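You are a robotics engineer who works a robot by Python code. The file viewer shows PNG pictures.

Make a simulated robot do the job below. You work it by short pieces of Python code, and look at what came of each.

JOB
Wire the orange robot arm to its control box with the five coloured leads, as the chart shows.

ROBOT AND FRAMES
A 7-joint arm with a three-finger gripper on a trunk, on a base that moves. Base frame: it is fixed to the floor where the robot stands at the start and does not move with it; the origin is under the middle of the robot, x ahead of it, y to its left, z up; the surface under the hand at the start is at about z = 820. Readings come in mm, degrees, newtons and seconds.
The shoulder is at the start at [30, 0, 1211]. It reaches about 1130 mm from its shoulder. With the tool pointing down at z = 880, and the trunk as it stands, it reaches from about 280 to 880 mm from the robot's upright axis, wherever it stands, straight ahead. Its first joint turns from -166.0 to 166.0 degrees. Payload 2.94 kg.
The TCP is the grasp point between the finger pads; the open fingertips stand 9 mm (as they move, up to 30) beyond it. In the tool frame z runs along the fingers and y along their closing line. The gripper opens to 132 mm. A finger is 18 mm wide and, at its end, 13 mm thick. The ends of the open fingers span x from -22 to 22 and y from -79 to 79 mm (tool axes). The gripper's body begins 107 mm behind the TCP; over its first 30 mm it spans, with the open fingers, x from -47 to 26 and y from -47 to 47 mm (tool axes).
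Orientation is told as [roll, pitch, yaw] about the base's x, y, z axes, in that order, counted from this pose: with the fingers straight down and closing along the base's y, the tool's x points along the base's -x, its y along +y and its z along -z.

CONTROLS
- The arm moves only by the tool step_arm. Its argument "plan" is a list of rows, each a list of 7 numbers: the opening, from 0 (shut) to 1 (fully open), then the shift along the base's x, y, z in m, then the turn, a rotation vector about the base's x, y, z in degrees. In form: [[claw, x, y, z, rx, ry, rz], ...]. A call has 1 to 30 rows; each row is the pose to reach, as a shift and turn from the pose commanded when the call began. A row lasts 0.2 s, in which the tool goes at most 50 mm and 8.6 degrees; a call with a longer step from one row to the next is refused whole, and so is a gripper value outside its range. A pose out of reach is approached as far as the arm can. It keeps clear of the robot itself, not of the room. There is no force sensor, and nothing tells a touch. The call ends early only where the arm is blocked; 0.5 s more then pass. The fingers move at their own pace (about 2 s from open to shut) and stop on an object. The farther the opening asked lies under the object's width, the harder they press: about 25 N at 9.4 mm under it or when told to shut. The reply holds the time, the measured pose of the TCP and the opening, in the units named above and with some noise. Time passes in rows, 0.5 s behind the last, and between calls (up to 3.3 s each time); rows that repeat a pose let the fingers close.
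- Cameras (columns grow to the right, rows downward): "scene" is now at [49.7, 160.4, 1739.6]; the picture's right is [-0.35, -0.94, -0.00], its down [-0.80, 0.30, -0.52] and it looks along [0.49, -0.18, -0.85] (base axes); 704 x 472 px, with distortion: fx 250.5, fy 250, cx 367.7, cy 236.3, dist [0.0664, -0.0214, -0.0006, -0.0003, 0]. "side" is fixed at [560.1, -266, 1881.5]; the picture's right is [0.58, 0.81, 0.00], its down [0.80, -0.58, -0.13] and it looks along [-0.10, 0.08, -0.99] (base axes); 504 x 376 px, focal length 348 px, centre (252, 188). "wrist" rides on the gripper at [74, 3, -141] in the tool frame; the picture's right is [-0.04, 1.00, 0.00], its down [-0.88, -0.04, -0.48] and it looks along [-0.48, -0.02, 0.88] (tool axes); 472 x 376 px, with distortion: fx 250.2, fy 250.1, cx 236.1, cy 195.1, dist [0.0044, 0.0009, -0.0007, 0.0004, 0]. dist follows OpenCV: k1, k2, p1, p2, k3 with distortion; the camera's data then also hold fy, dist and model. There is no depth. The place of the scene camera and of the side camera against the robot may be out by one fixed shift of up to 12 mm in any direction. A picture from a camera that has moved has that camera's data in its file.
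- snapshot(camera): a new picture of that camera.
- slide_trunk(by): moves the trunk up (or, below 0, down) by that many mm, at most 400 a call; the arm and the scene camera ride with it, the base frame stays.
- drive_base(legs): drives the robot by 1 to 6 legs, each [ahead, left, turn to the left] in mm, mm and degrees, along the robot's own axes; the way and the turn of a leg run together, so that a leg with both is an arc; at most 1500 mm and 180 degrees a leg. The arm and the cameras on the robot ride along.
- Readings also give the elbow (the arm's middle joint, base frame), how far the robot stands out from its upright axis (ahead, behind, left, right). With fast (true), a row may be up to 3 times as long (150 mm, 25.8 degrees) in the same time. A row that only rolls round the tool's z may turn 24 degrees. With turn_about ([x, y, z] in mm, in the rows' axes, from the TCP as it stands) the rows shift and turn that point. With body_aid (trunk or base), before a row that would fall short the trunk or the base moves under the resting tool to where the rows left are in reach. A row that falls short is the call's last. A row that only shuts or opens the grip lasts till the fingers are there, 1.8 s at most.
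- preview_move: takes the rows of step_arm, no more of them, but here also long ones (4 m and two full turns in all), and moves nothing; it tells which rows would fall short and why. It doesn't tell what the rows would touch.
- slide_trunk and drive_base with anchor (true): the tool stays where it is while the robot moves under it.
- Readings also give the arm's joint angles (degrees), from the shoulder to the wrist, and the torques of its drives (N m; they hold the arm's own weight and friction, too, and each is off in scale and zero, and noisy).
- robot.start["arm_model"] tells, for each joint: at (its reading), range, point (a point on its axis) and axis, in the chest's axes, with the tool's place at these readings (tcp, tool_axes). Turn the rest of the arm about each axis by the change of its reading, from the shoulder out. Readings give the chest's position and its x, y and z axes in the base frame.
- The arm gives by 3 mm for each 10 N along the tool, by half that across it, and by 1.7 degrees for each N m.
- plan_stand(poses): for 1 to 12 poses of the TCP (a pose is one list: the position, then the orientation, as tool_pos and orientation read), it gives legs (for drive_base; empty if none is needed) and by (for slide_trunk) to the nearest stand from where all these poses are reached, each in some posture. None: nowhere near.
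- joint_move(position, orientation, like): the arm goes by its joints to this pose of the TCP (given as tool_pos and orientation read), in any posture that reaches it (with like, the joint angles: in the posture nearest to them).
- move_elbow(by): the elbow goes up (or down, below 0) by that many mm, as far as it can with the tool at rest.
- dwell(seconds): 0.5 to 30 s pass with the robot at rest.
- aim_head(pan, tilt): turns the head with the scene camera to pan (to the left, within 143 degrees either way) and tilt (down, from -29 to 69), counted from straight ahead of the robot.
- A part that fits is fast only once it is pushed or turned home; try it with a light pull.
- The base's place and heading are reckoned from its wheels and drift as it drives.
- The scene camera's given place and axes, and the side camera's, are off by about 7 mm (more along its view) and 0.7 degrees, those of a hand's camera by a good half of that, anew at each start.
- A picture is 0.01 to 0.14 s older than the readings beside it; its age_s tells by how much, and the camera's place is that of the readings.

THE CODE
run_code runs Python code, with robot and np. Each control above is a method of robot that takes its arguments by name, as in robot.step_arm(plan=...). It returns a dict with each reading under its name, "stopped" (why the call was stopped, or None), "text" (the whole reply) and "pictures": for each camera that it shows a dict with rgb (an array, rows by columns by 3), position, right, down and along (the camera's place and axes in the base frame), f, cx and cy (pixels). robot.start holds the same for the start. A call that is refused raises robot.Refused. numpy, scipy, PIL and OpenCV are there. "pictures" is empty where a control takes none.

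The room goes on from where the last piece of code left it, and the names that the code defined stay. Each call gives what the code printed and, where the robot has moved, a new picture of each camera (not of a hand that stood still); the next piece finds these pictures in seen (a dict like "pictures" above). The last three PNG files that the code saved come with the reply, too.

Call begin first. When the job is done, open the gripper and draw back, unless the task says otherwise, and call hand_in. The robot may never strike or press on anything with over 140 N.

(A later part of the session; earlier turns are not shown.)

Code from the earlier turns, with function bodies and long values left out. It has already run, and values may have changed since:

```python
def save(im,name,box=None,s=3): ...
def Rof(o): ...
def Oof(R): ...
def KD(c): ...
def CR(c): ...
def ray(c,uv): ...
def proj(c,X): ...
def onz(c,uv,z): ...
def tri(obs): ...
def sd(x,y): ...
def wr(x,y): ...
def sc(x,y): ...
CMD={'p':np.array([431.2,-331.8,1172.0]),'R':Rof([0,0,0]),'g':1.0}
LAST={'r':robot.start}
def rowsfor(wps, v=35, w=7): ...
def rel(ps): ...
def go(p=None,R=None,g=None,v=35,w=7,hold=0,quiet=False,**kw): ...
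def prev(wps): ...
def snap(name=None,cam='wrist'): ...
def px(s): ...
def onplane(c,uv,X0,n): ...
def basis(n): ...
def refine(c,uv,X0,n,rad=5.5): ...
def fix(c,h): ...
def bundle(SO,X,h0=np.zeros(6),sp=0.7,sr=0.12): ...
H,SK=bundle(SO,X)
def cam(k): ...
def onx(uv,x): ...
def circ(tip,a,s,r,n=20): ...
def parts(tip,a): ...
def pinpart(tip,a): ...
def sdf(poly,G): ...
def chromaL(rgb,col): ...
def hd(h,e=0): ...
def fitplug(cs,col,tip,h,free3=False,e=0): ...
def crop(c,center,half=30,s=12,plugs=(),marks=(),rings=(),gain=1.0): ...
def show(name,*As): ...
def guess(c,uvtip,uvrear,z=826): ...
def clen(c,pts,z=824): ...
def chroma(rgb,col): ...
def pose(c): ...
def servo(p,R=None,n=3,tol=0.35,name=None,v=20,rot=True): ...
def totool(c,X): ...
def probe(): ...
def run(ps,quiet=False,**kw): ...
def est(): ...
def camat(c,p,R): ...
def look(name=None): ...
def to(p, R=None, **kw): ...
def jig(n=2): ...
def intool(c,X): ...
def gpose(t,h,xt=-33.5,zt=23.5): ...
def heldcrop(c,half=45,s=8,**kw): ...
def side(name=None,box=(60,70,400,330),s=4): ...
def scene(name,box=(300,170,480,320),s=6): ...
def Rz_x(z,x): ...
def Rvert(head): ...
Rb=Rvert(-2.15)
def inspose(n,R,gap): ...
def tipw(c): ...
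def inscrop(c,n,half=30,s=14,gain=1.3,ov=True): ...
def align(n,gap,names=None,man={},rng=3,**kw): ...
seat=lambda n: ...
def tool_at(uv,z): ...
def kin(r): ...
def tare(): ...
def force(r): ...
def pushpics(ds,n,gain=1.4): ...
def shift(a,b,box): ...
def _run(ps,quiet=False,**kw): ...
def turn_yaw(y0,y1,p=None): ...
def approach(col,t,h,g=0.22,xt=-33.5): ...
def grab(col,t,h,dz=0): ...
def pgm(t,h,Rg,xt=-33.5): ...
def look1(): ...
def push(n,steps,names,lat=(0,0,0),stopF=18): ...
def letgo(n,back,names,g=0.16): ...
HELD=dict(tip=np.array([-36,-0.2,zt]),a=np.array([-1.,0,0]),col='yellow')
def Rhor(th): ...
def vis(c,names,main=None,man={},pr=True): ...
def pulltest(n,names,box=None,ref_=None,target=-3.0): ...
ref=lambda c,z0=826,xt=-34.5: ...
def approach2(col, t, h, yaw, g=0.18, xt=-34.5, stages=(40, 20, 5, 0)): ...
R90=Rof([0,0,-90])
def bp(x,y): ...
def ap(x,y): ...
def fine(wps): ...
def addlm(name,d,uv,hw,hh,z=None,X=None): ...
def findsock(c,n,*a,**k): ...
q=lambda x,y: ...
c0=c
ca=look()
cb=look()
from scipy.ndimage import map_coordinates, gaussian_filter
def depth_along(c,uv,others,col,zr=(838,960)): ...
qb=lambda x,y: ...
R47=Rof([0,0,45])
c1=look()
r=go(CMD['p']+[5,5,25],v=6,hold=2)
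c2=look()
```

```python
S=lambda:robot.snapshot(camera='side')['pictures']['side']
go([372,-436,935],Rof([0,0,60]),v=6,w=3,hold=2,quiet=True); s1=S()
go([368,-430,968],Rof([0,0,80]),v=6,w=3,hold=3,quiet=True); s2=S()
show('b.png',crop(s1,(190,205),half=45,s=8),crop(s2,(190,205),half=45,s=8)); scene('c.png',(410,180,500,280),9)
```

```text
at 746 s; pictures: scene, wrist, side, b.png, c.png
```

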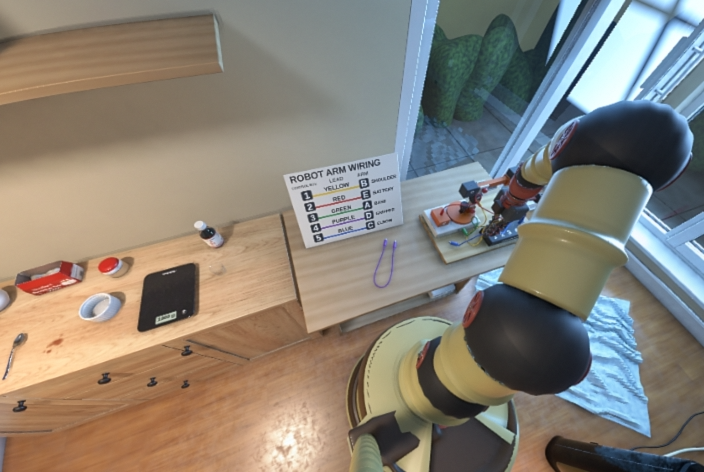

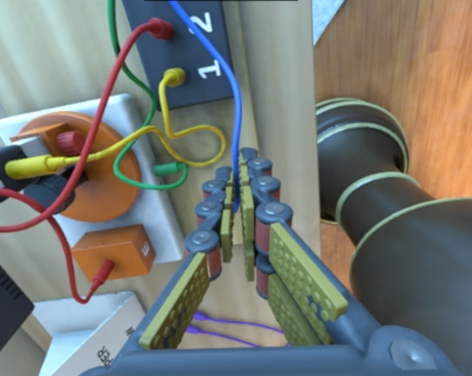

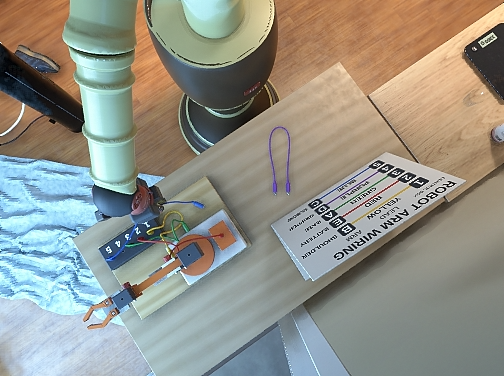

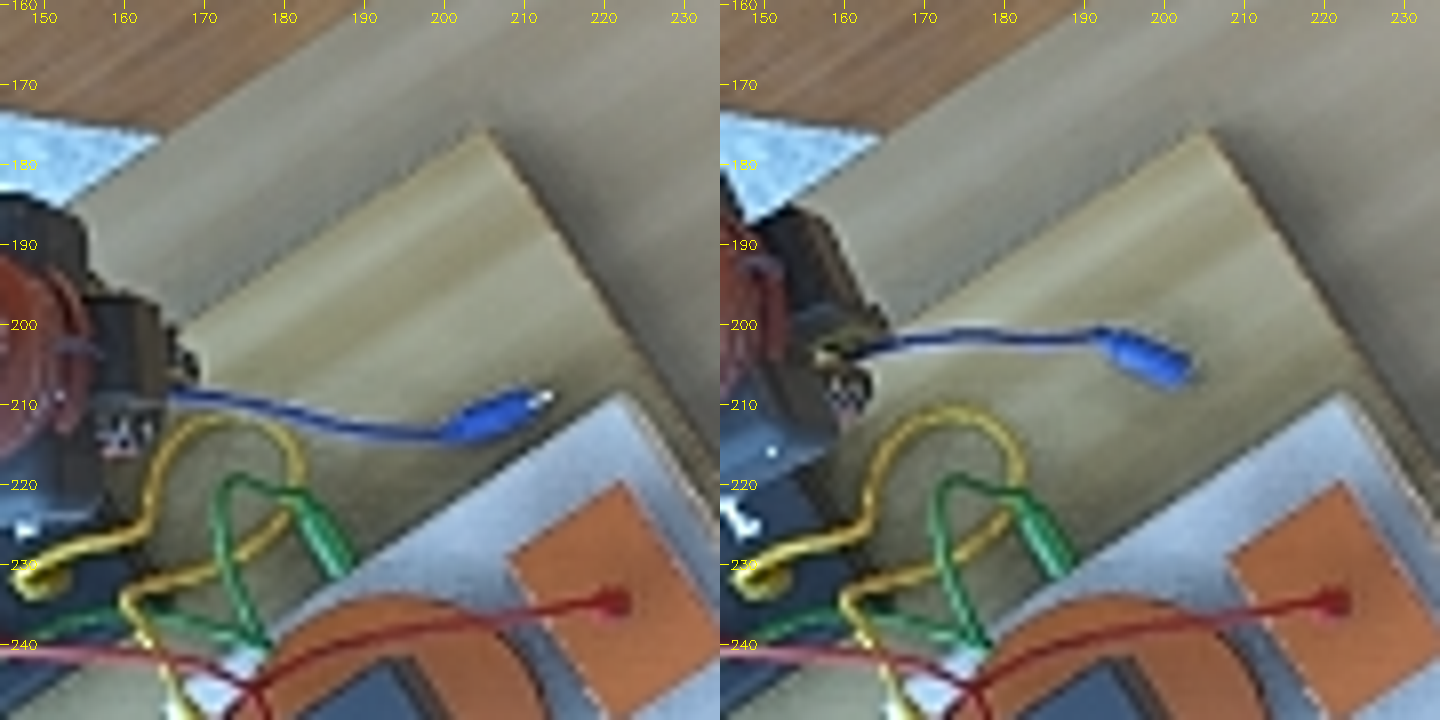

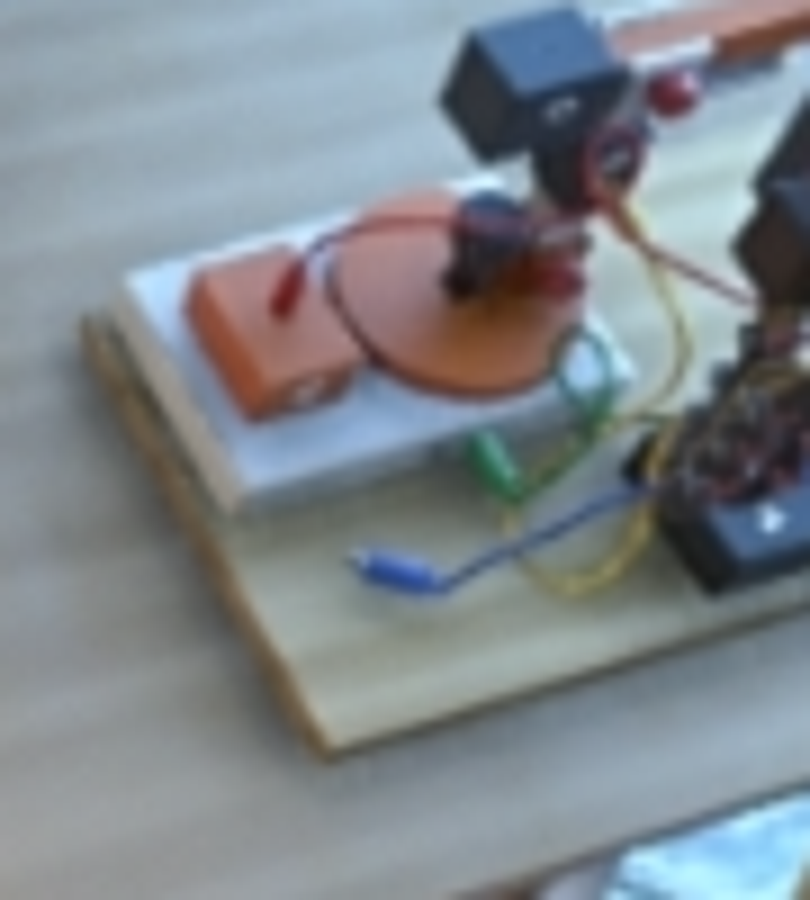

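```python
go([362,-425,985],Rof([0,0,95]),v=5,w=3,hold=3,quiet=True); s1=S()
go([362,-432,950],Rof([0,0,90]),v=5,w=3,hold=2,quiet=True); s2=S()
go([360,-455,905],Rof([0,0,80]),v=5,w=3,hold=2,quiet=True); s3=S()
show('b.png',crop(s1,(190,205),half=36,s=7),crop(s2,(190,205),half=36,s=7),crop(s3,(190,205),half=36,s=7)); scene('c.png',(410,180,500,280),9)
```

```text
at 753 s; pictures: scene, wrist, side, b.png, c.png
```

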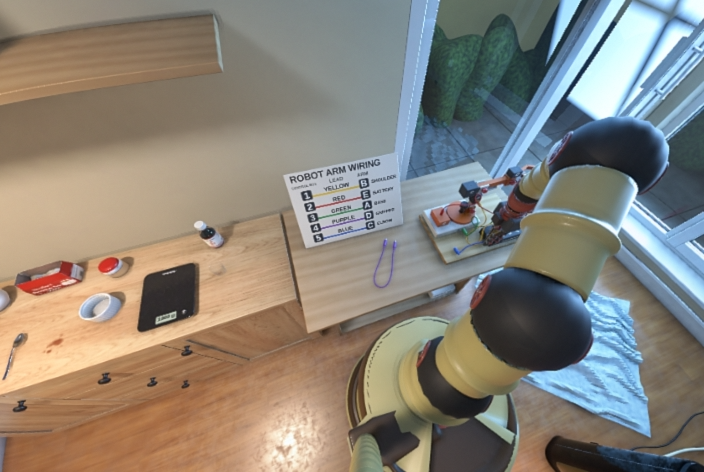

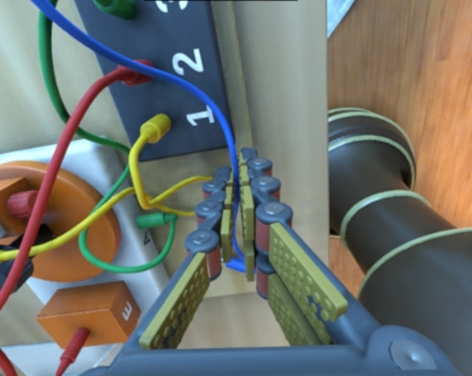

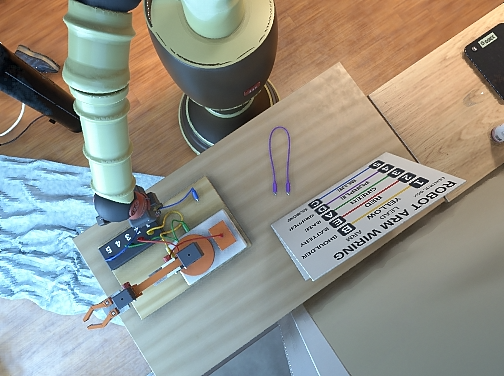

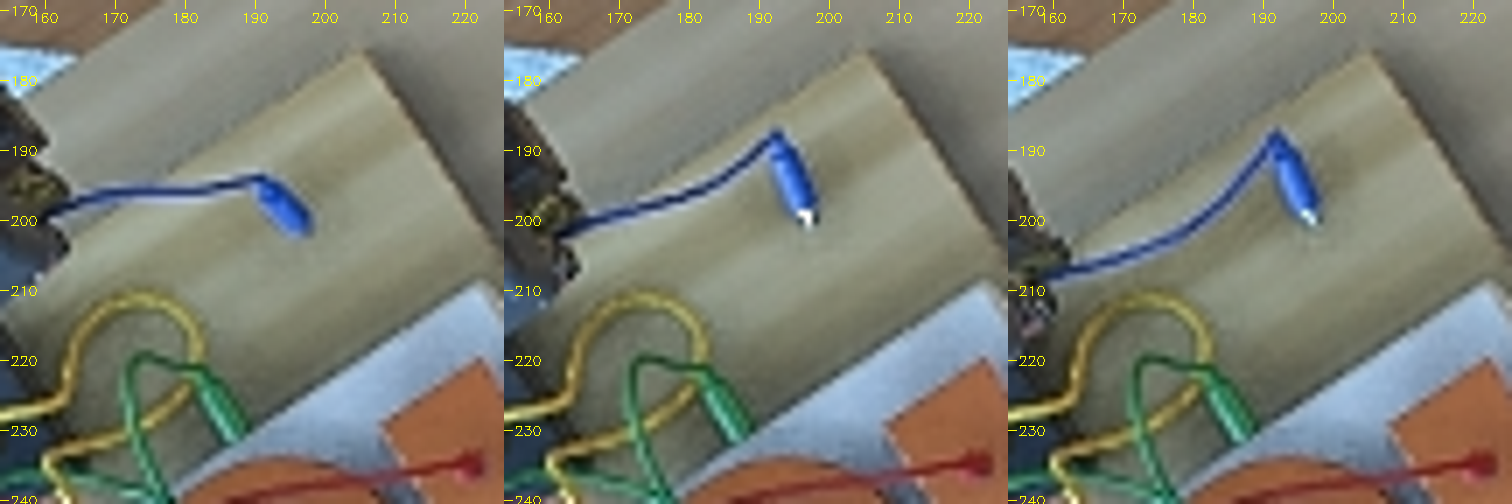

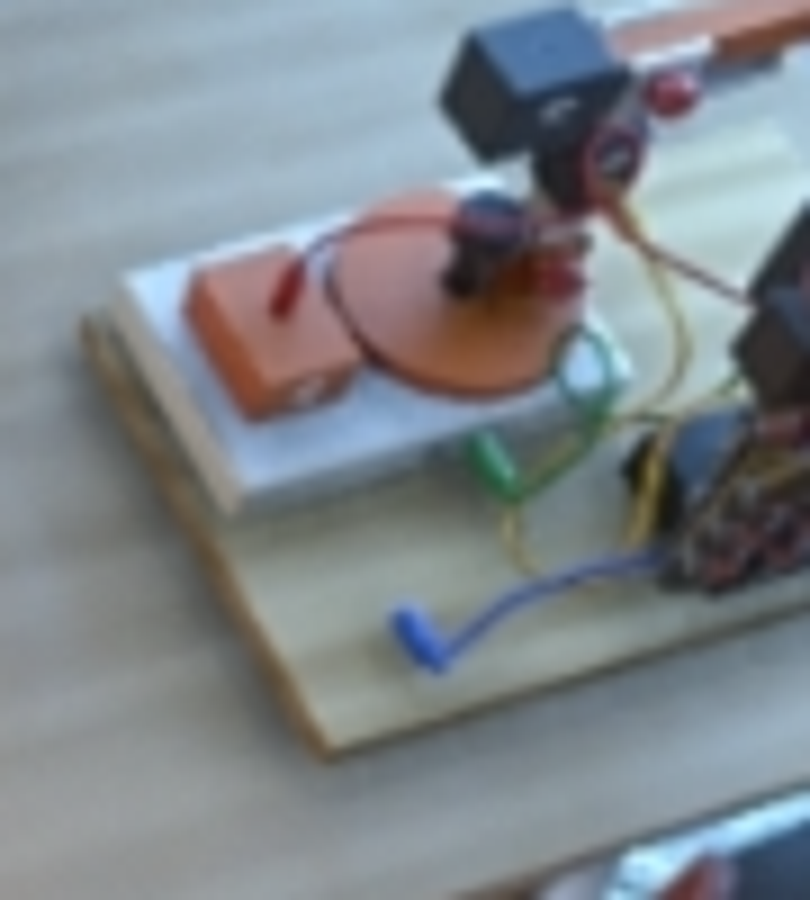

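```python
go([356,-478,910],Rof([0,0,72]),v=5,w=3,hold=2,quiet=True); s1=S()
go([350,-500,910],Rof([0,0,65]),v=5,w=3,hold=2,quiet=True); s2=S()
show('b.png',crop(s1,(180,205),half=45,s=8),crop(s2,(180,205),half=45,s=8)); scene('c.png',(420,190,530,290),9)
```

```text
at 756 s; pictures: scene, wrist, side, b.png, c.png
```

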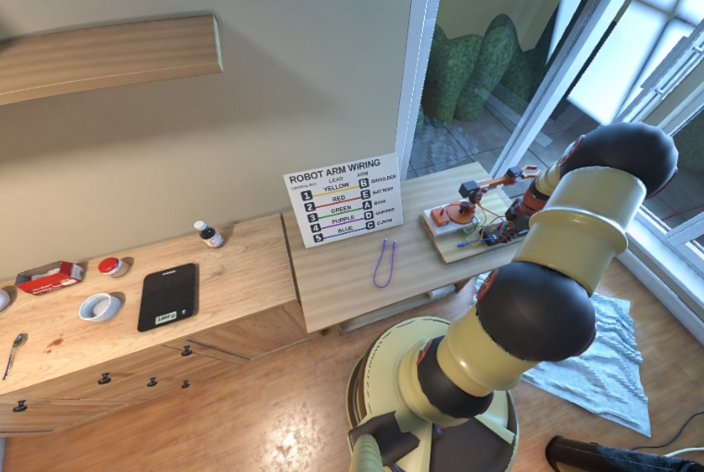

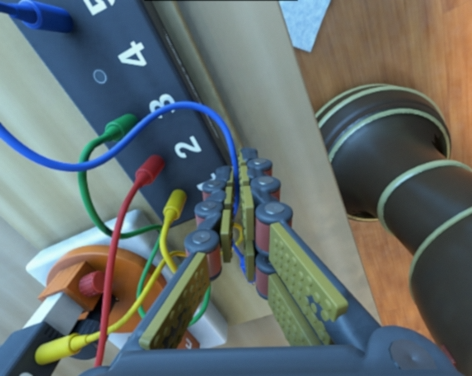

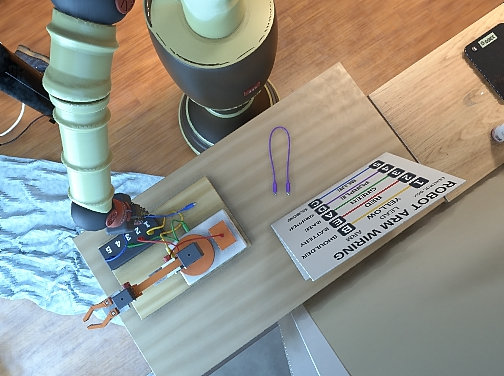

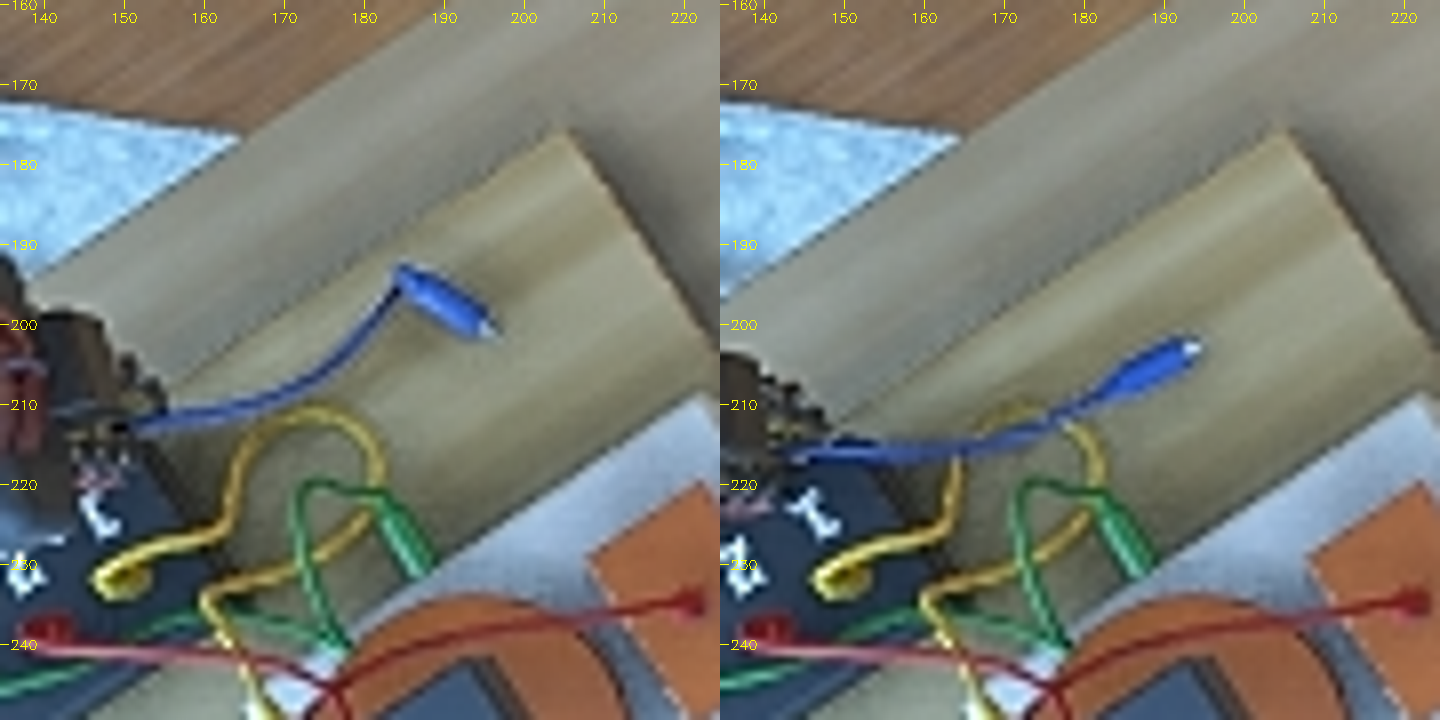

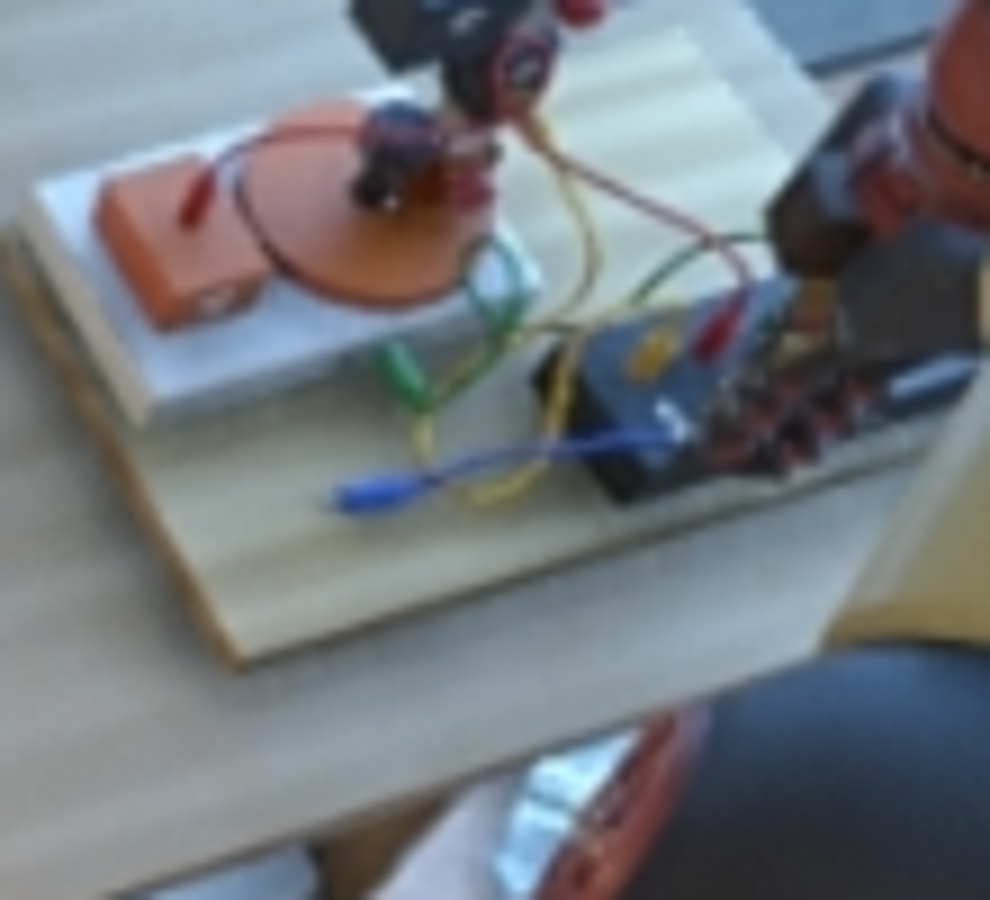

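```python
go([340,-482,905],Rof([0,0,60]),v=4,w=2,hold=1,quiet=True); s1=S()
go([333,-477,885],Rof([0,0,55]),v=4,w=2,hold=2,quiet=True); s2=S()
go(g=0.14,hold=4,quiet=True); s3=S()
show('b.png',crop(s1,(185,205),half=36,s=7),crop(s2,(185,205),half=36,s=7),crop(s3,(185,205),half=36,s=7)); scene('c.png',(420,190,530,290),9)
```

```text
at 763 s; pictures: scene, wrist, side, b.png, c.png
```

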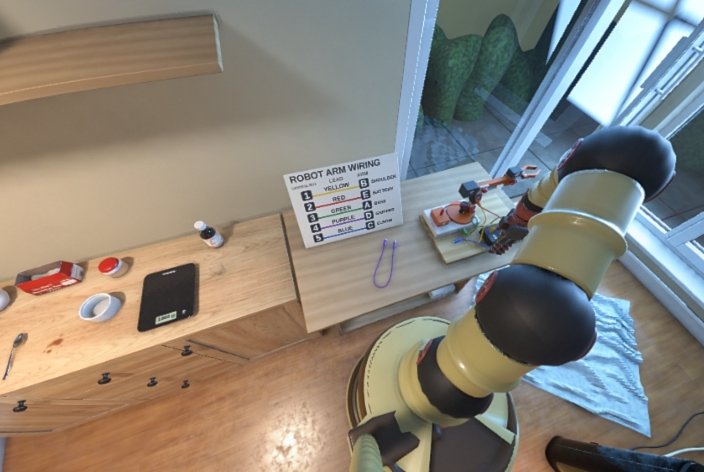

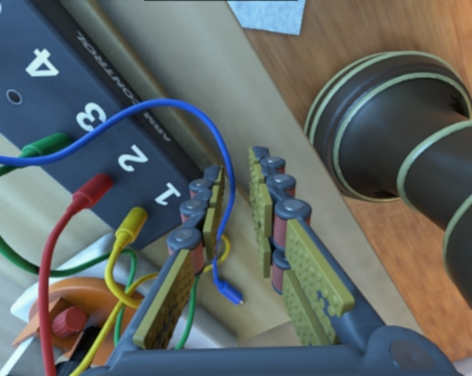

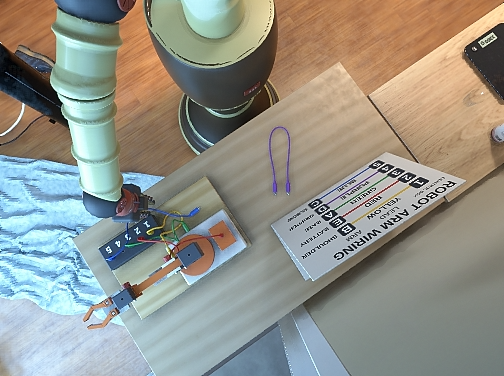

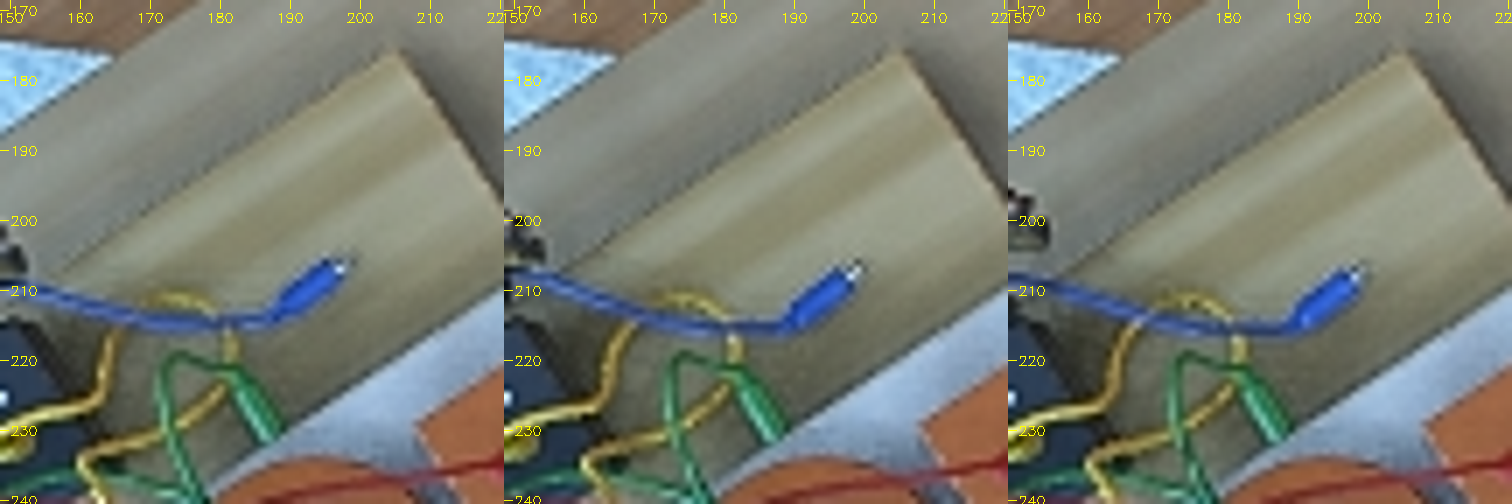

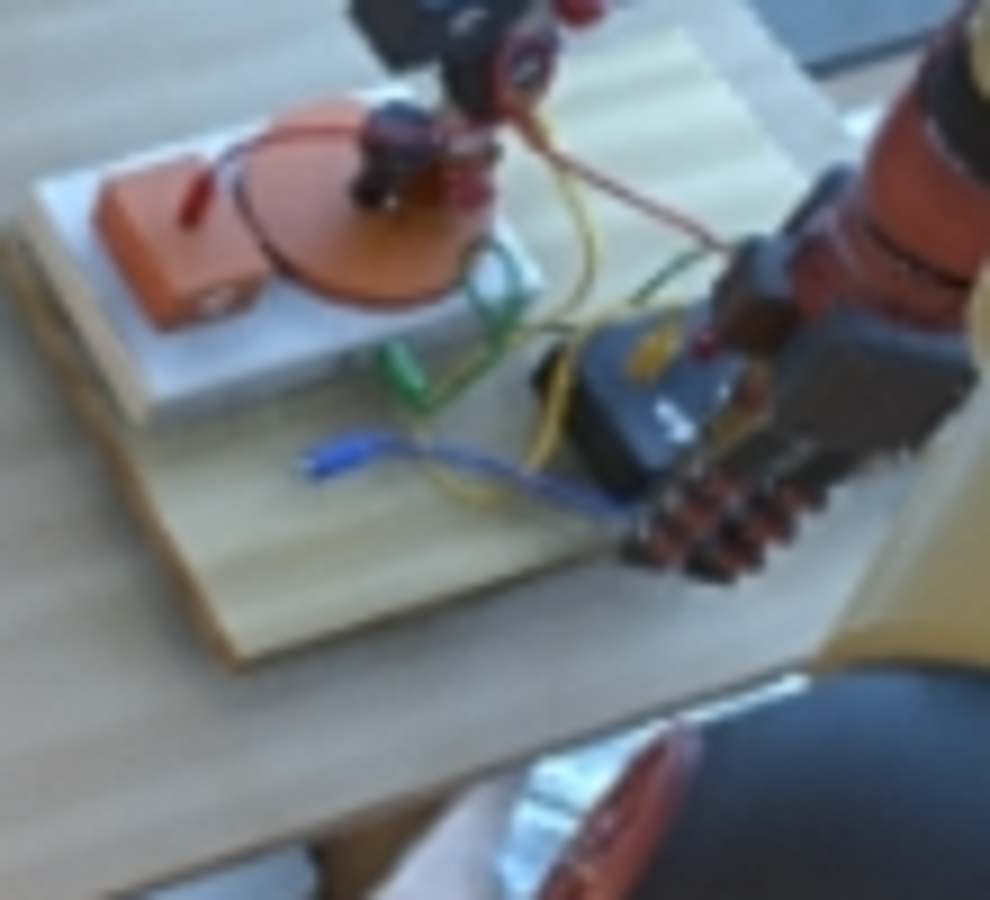

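```python
go(CMD['p']+[-3,2,20],v=5,quiet=True); go(CMD['p']+[0,0,75],v=10,hold=2,quiet=True)
go([405,-370,975],Rof([0,0,95]),g=0.3,v=15,hold=3,quiet=True); c=look(); save(c,'a.png',(110,20,370,280),4); side('b.png',box=(90,160,250,290),s=6)
```

```text
at 769 s; pictures: scene, wrist, side, a.png, b.png
```

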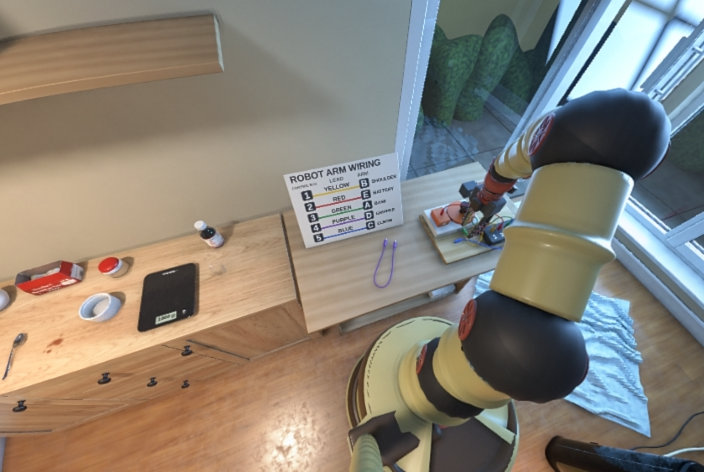

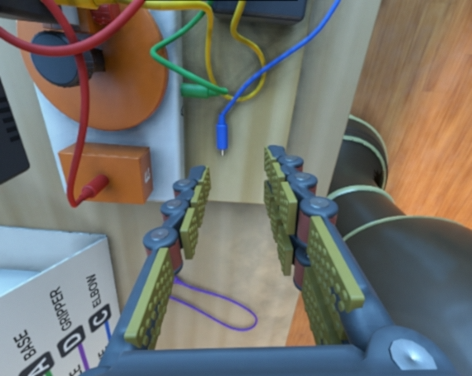

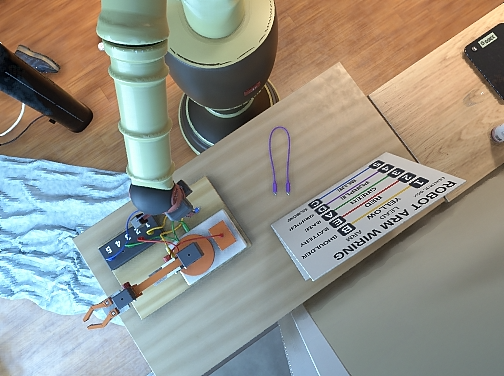

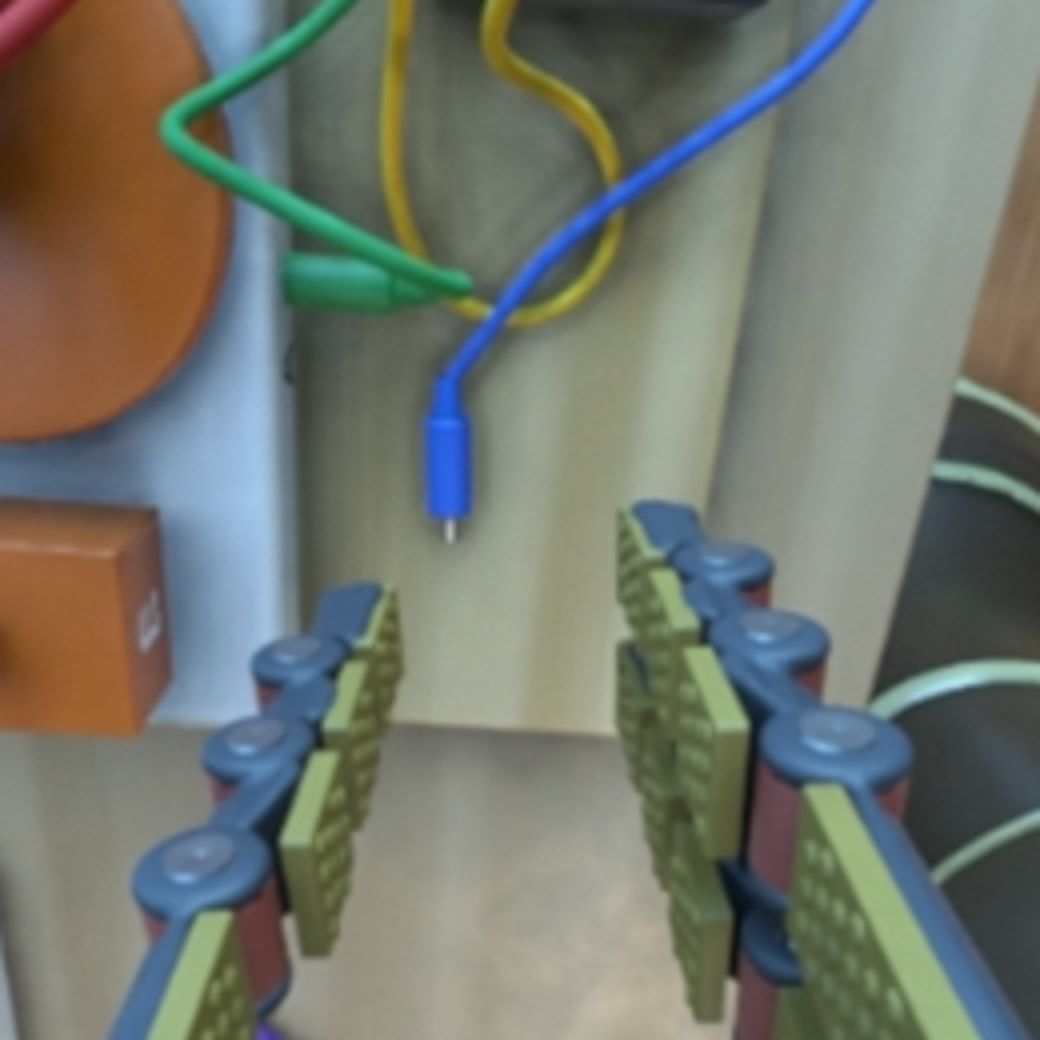

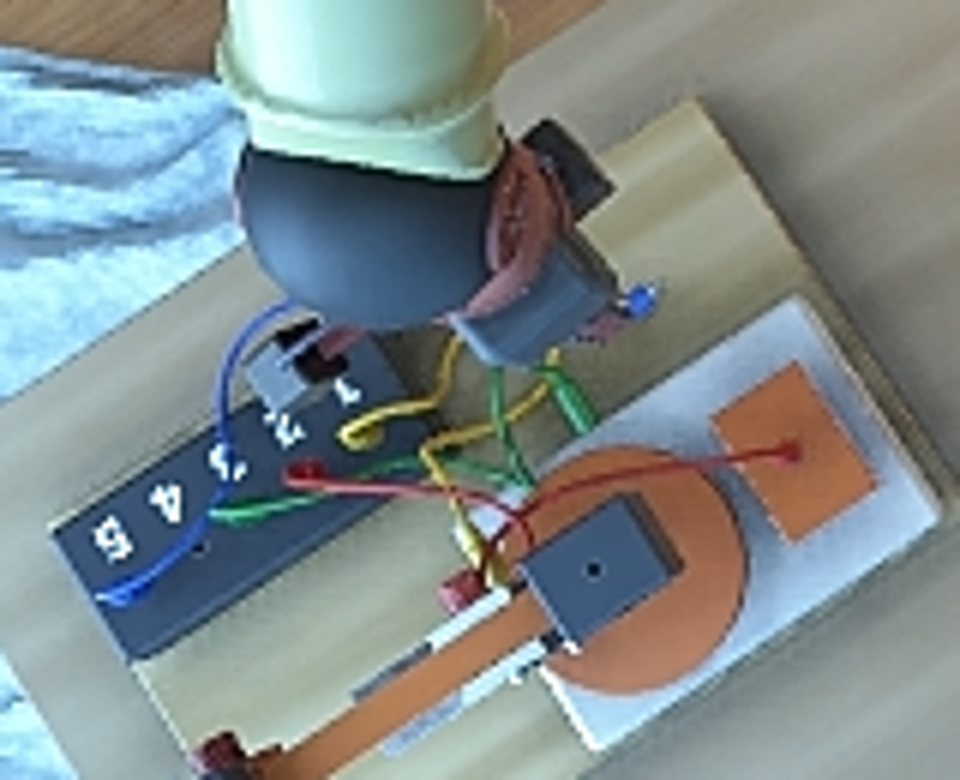

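```python
qa=lambda x,y:(110+x/4-.4,20+y/4-.4)
t,h=guess(c,qa(450,545),qa(447,420),z=844.3); t,h,_=fitplug([c],'blue',t,h)
go(g=0.19,quiet=True); pg,Rg=gpose(t,h,-34.5); to(pg+[0,0,55],Rg,v=12); c=look(); t,h,_=fitplug([c],'blue',t,h)
tb,hb,c=approach('blue',t,h,g=0.19,xt=-34.5); side('b.png',box=(110,160,250,280),s=6)
```

```text
fit blue [ 418.4 -349.6  844.3] head 89.5  rms 0.29
fit blue [ 417.64 -347.4   844.3 ] head 89.1  rms 0.37
fit blue [ 418.12 -349.18  844.3 ] head 90.9  rms 0.26
fit blue [ 419.18 -348.4   844.3 ] head 88.0  rms 0.50
fit blue [ 417.56 -348.68  844.3 ] head 90.6  rms 0.45
in tool [-34.99   2.16  25.07]
at 776 s; pictures: scene, wrist, side, a.png, b.png
```

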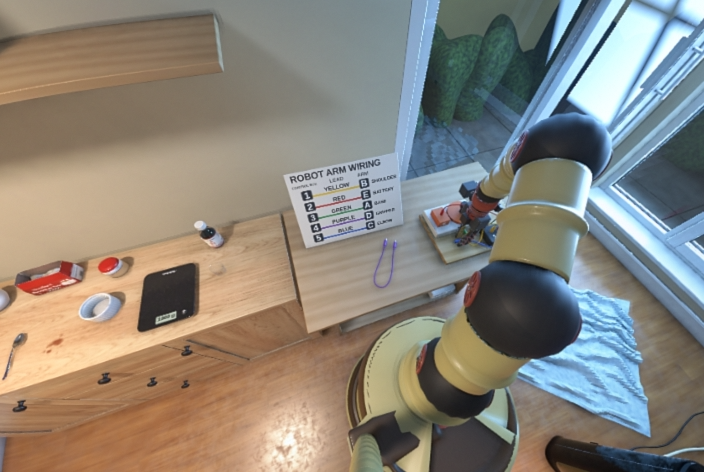

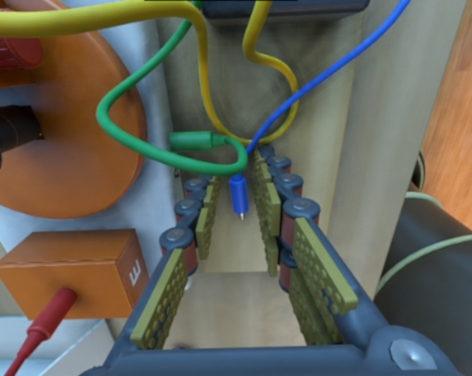

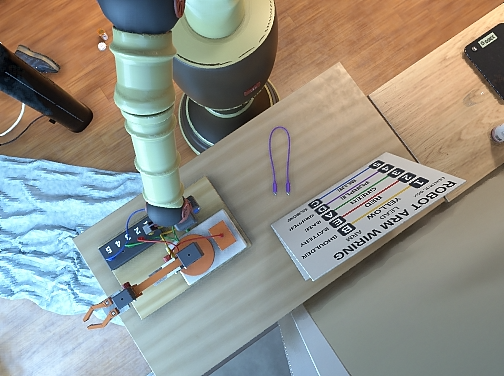

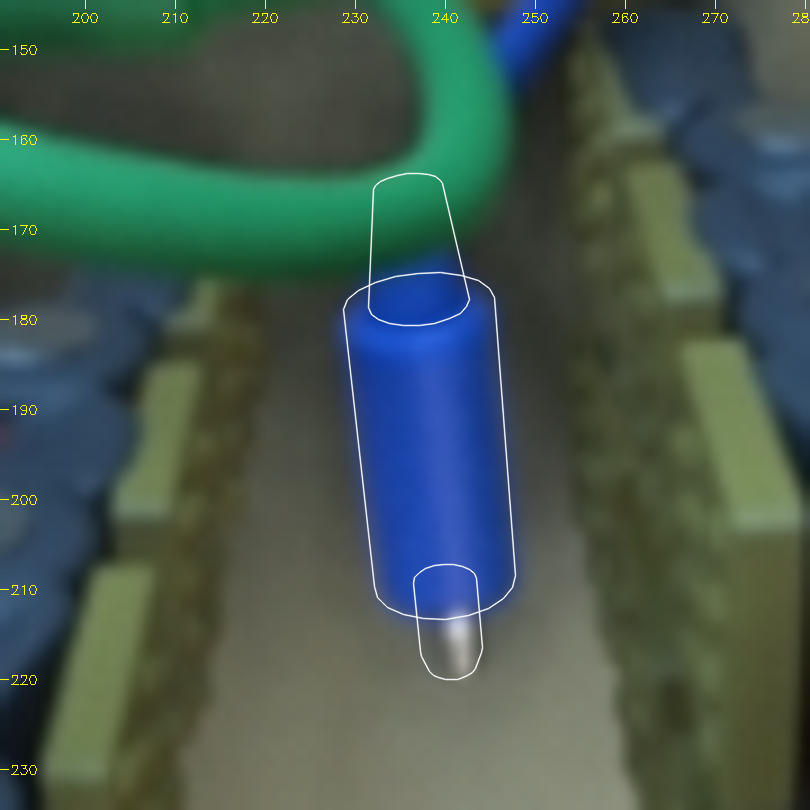

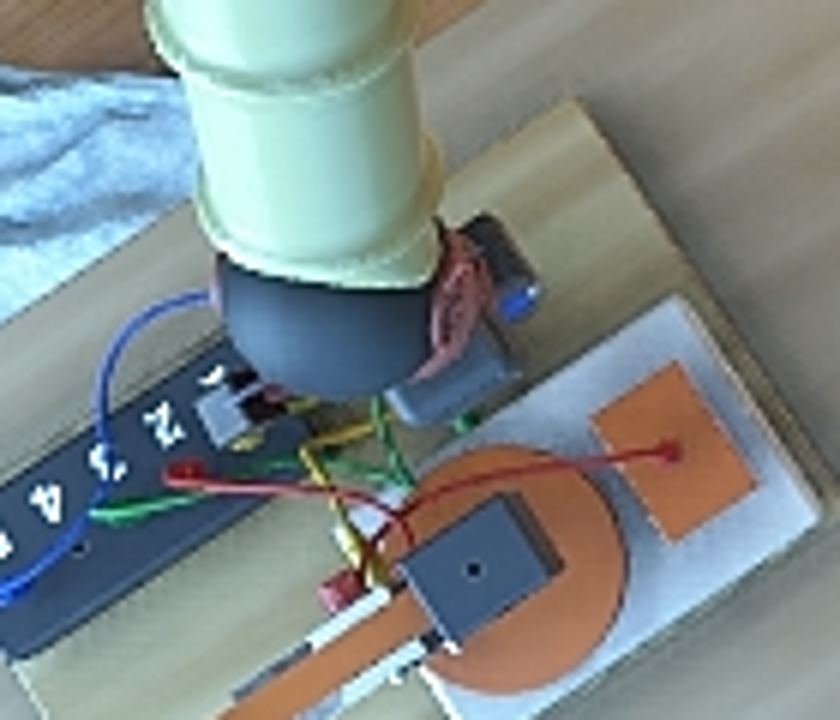

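```python
jig(2); c=look(); print(c['P'], intool(c,tb))
dz=-(c['P'][2]-844.3-23.7); print(dz)
c=grab('blue',tb,hb,dz=float(np.clip(dz,-1.5,0))); print(LAST['r']['finger_gap'])
go(CMD['p']+[-12,8,30],v=6,hold=1,quiet=True); c2=look(); print(LAST['r']['finger_gap'])
show('a.png',heldcrop(c),heldcrop(c2))
```

```text
[ 418.69 -383.03  869.45] [-34.29   2.31  25.15]
-1.4461091688569248
t 779.4 pos [420.5, -381.8, 867.9] gap 11.4 err [-1.    1.87  2.7 ] [ 0.1   0.1  -0.06] J [44.6, 16.5, 48.2, 82.5, 0.3, 32.7, -132.9]
held [-33.87  -0.2   23.89]
11.4
11.4
at 781 s; pictures: scene, wrist, side, a.png
```

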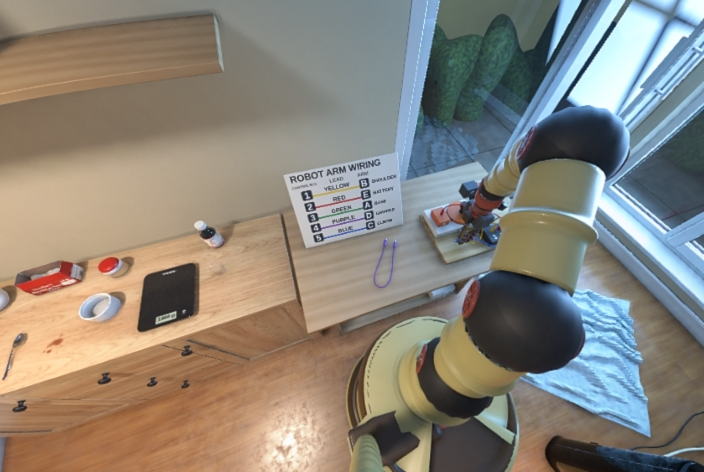

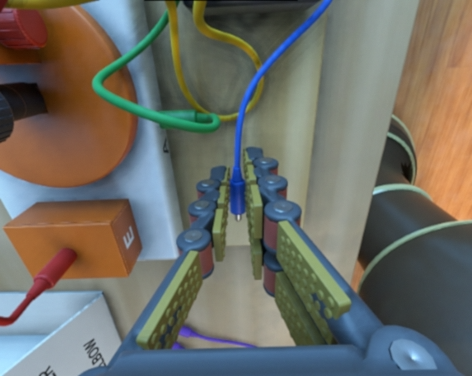

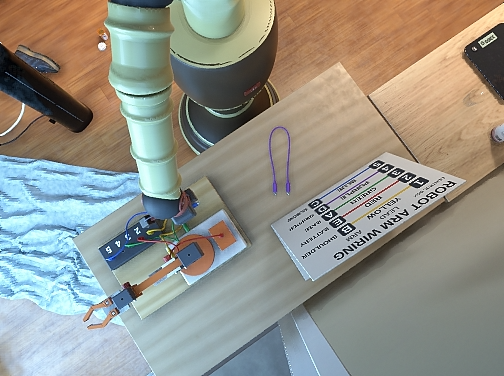

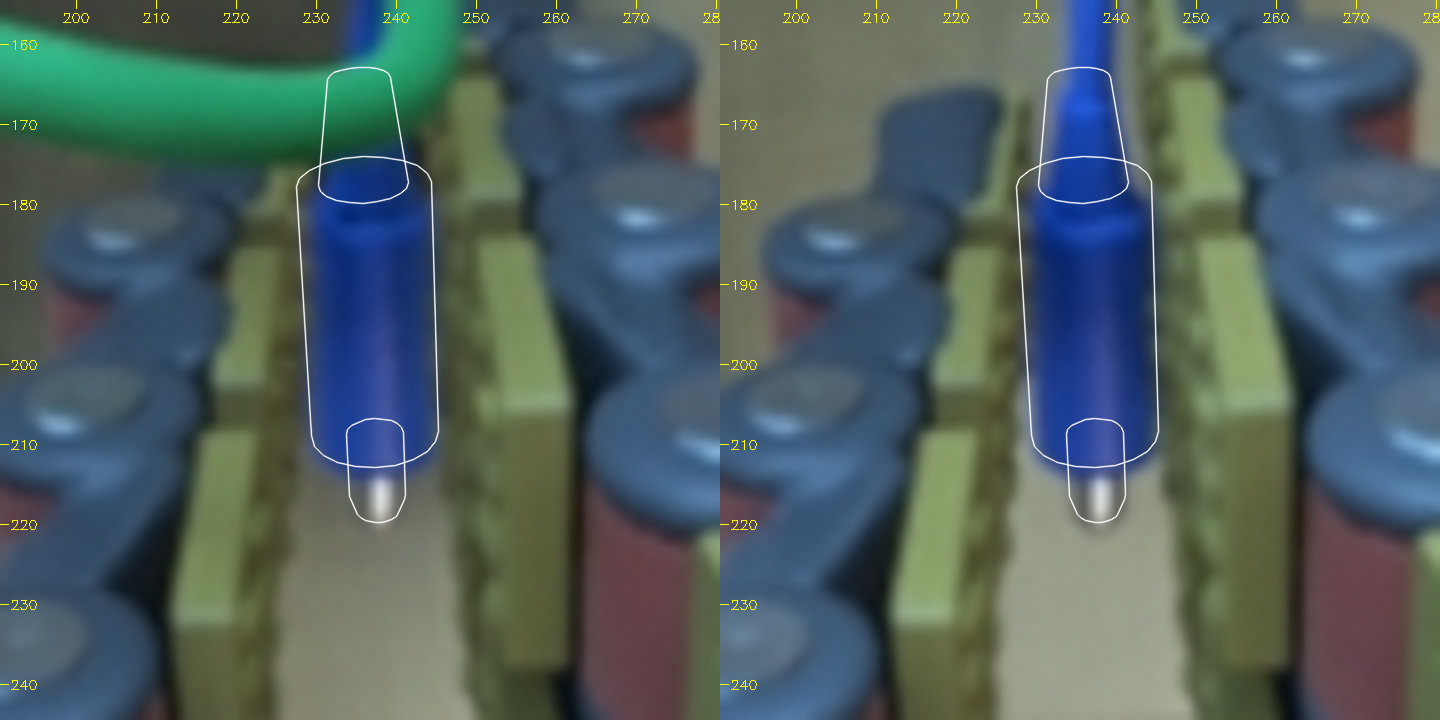

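```python
HELD['tip']=np.array([-34.9,-0.2,23.8]); N5=SK['5']+[0,0,36]
def neck(): return CMD['p']+CMD['R']@(HELD['tip']+[45.5,0,0])
R88=Rof([0,0,88])
fine([([385,-350,980],R88),([380,-380,1110],R88),([380,-480,1205],R88)])
go([390,-355,950],R88,v=10,quiet=True); go([380,-345,1000],R88,v=12,quiet=True); go([380,-380,1110],R88,v=15,quiet=True); r=go([380,-480,1205],R88,v=15,hold=2)
print(np.linalg.norm(neck()-N5)); scene('b.png',(420,120,580,280),6); side('a.png',box=(60,130,260,300),s=5)
fine([([380,-480,1205],Rof([0,0,0])),([380,-490,1200],R90)]); 
```

```text
8 rows
every row is in reach
t 788.9 pos [379.1, -478.9, 1205.8] gap 11.4 err [-0.9  1.1  0.8] [ 0.11  0.3  -0.1 ] J [54.1, 6.7, 27.2, 75.5, 0.0, 70.6, -142.1]
305.3323048984137
22 rows
every row is in reach
at 789 s; pictures: scene, wrist, side, b.png, a.png
```

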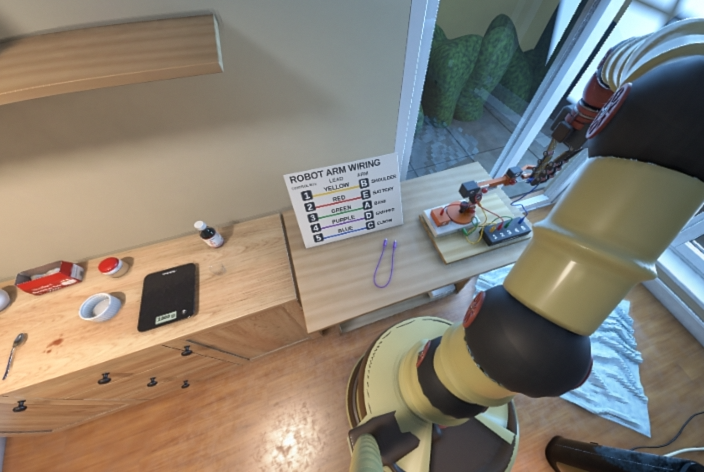

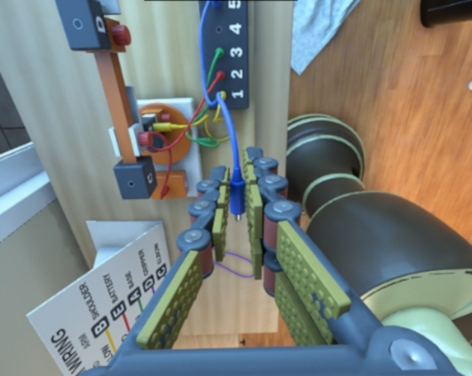

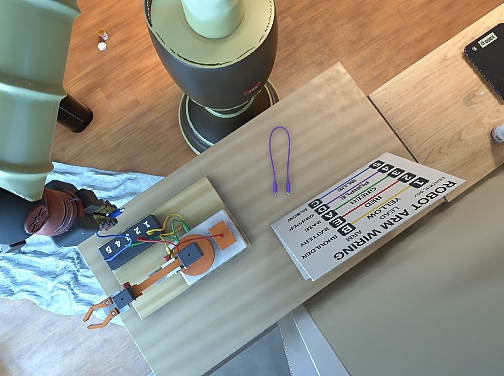

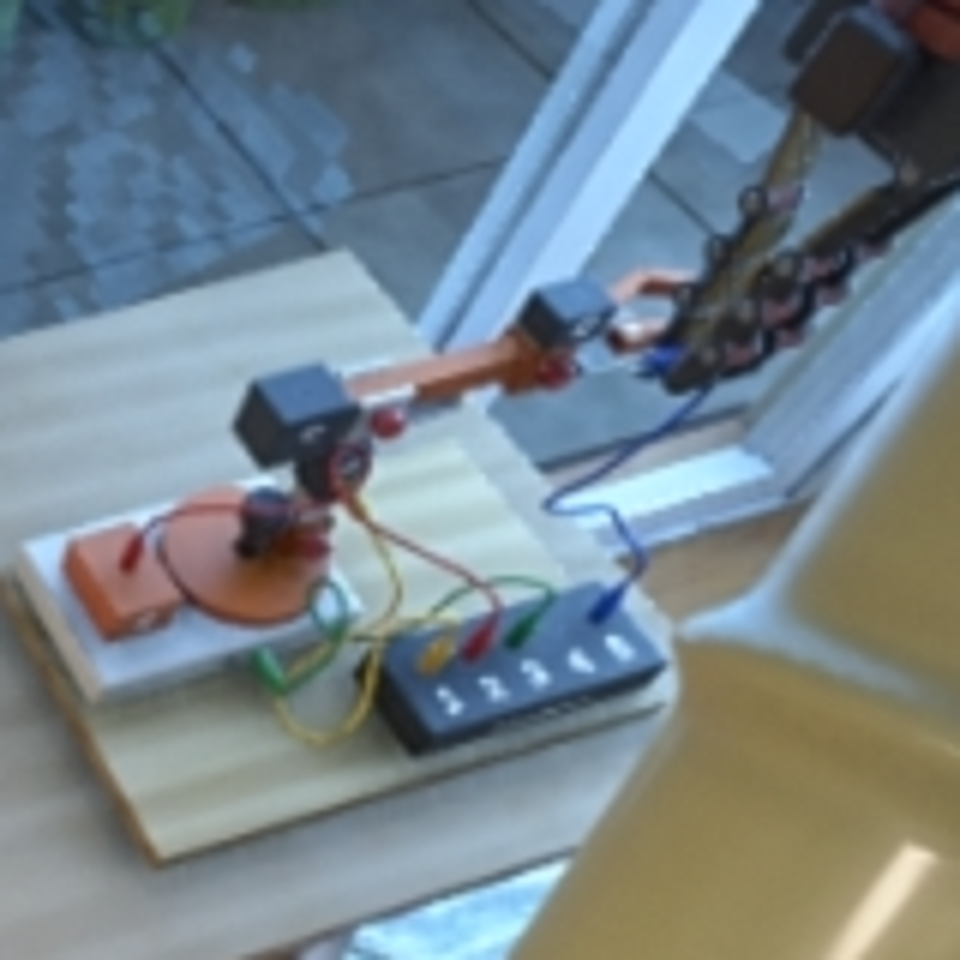

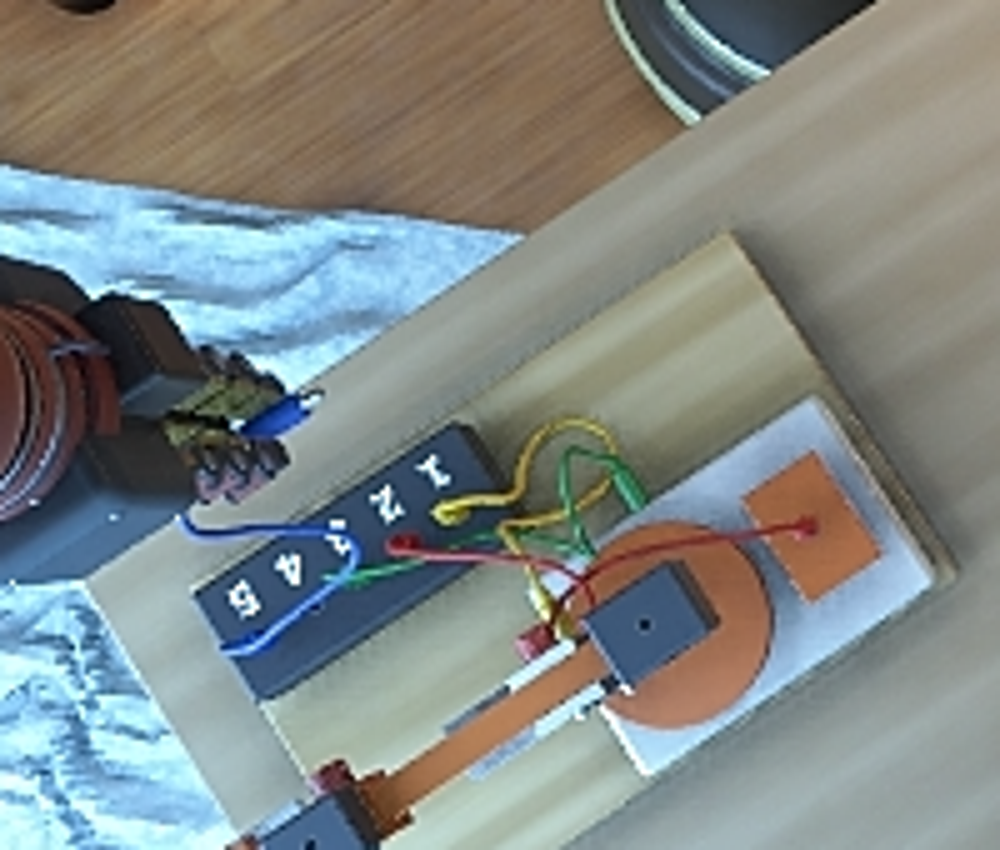

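```python
SC=lambda:robot.snapshot(camera='scene')['pictures']['scene']
go([380,-485,1215],Rof([0,0,45]),v=10,w=5,quiet=True); go([385,-490,1212],Rof([0,0,0]),w=5,hold=2,quiet=True); k1=SC(); print(np.linalg.norm(neck()-N5))
go([385,-497,1208],Rof([0,0,-45]),w=5,quiet=True); r=go([385,-505,1205],R90,w=5,hold=2); k2=SC(); print(np.linalg.norm(neck()-N5))
show('b.png',crop(k1,(515,200),half=55,s=7),crop(k2,(515,200),half=55,s=7))
pC=inspose('C',Rb,15); print(pC)
fine([([385,-490,1150],Rb),([440,-440,1110],Rb),(pC,Rb),(inspose('C',Rb,-10),Rb)])
```

```text
312.0689592236098
t 798.5 pos [382.4, -503.4, 1206.0] gap 11.4 err [-2.6  1.6  1. ] [0.1 0.1 0.3] J [55.1, 10.3, 25.2, 72.8, 0.0, 71.6, 34.6]
303.4425014740039
[ 498.76 -418.23 1092.9 ]
20 rows
every row is in reach
at 799 s; pictures: scene, wrist, side, b.png
```

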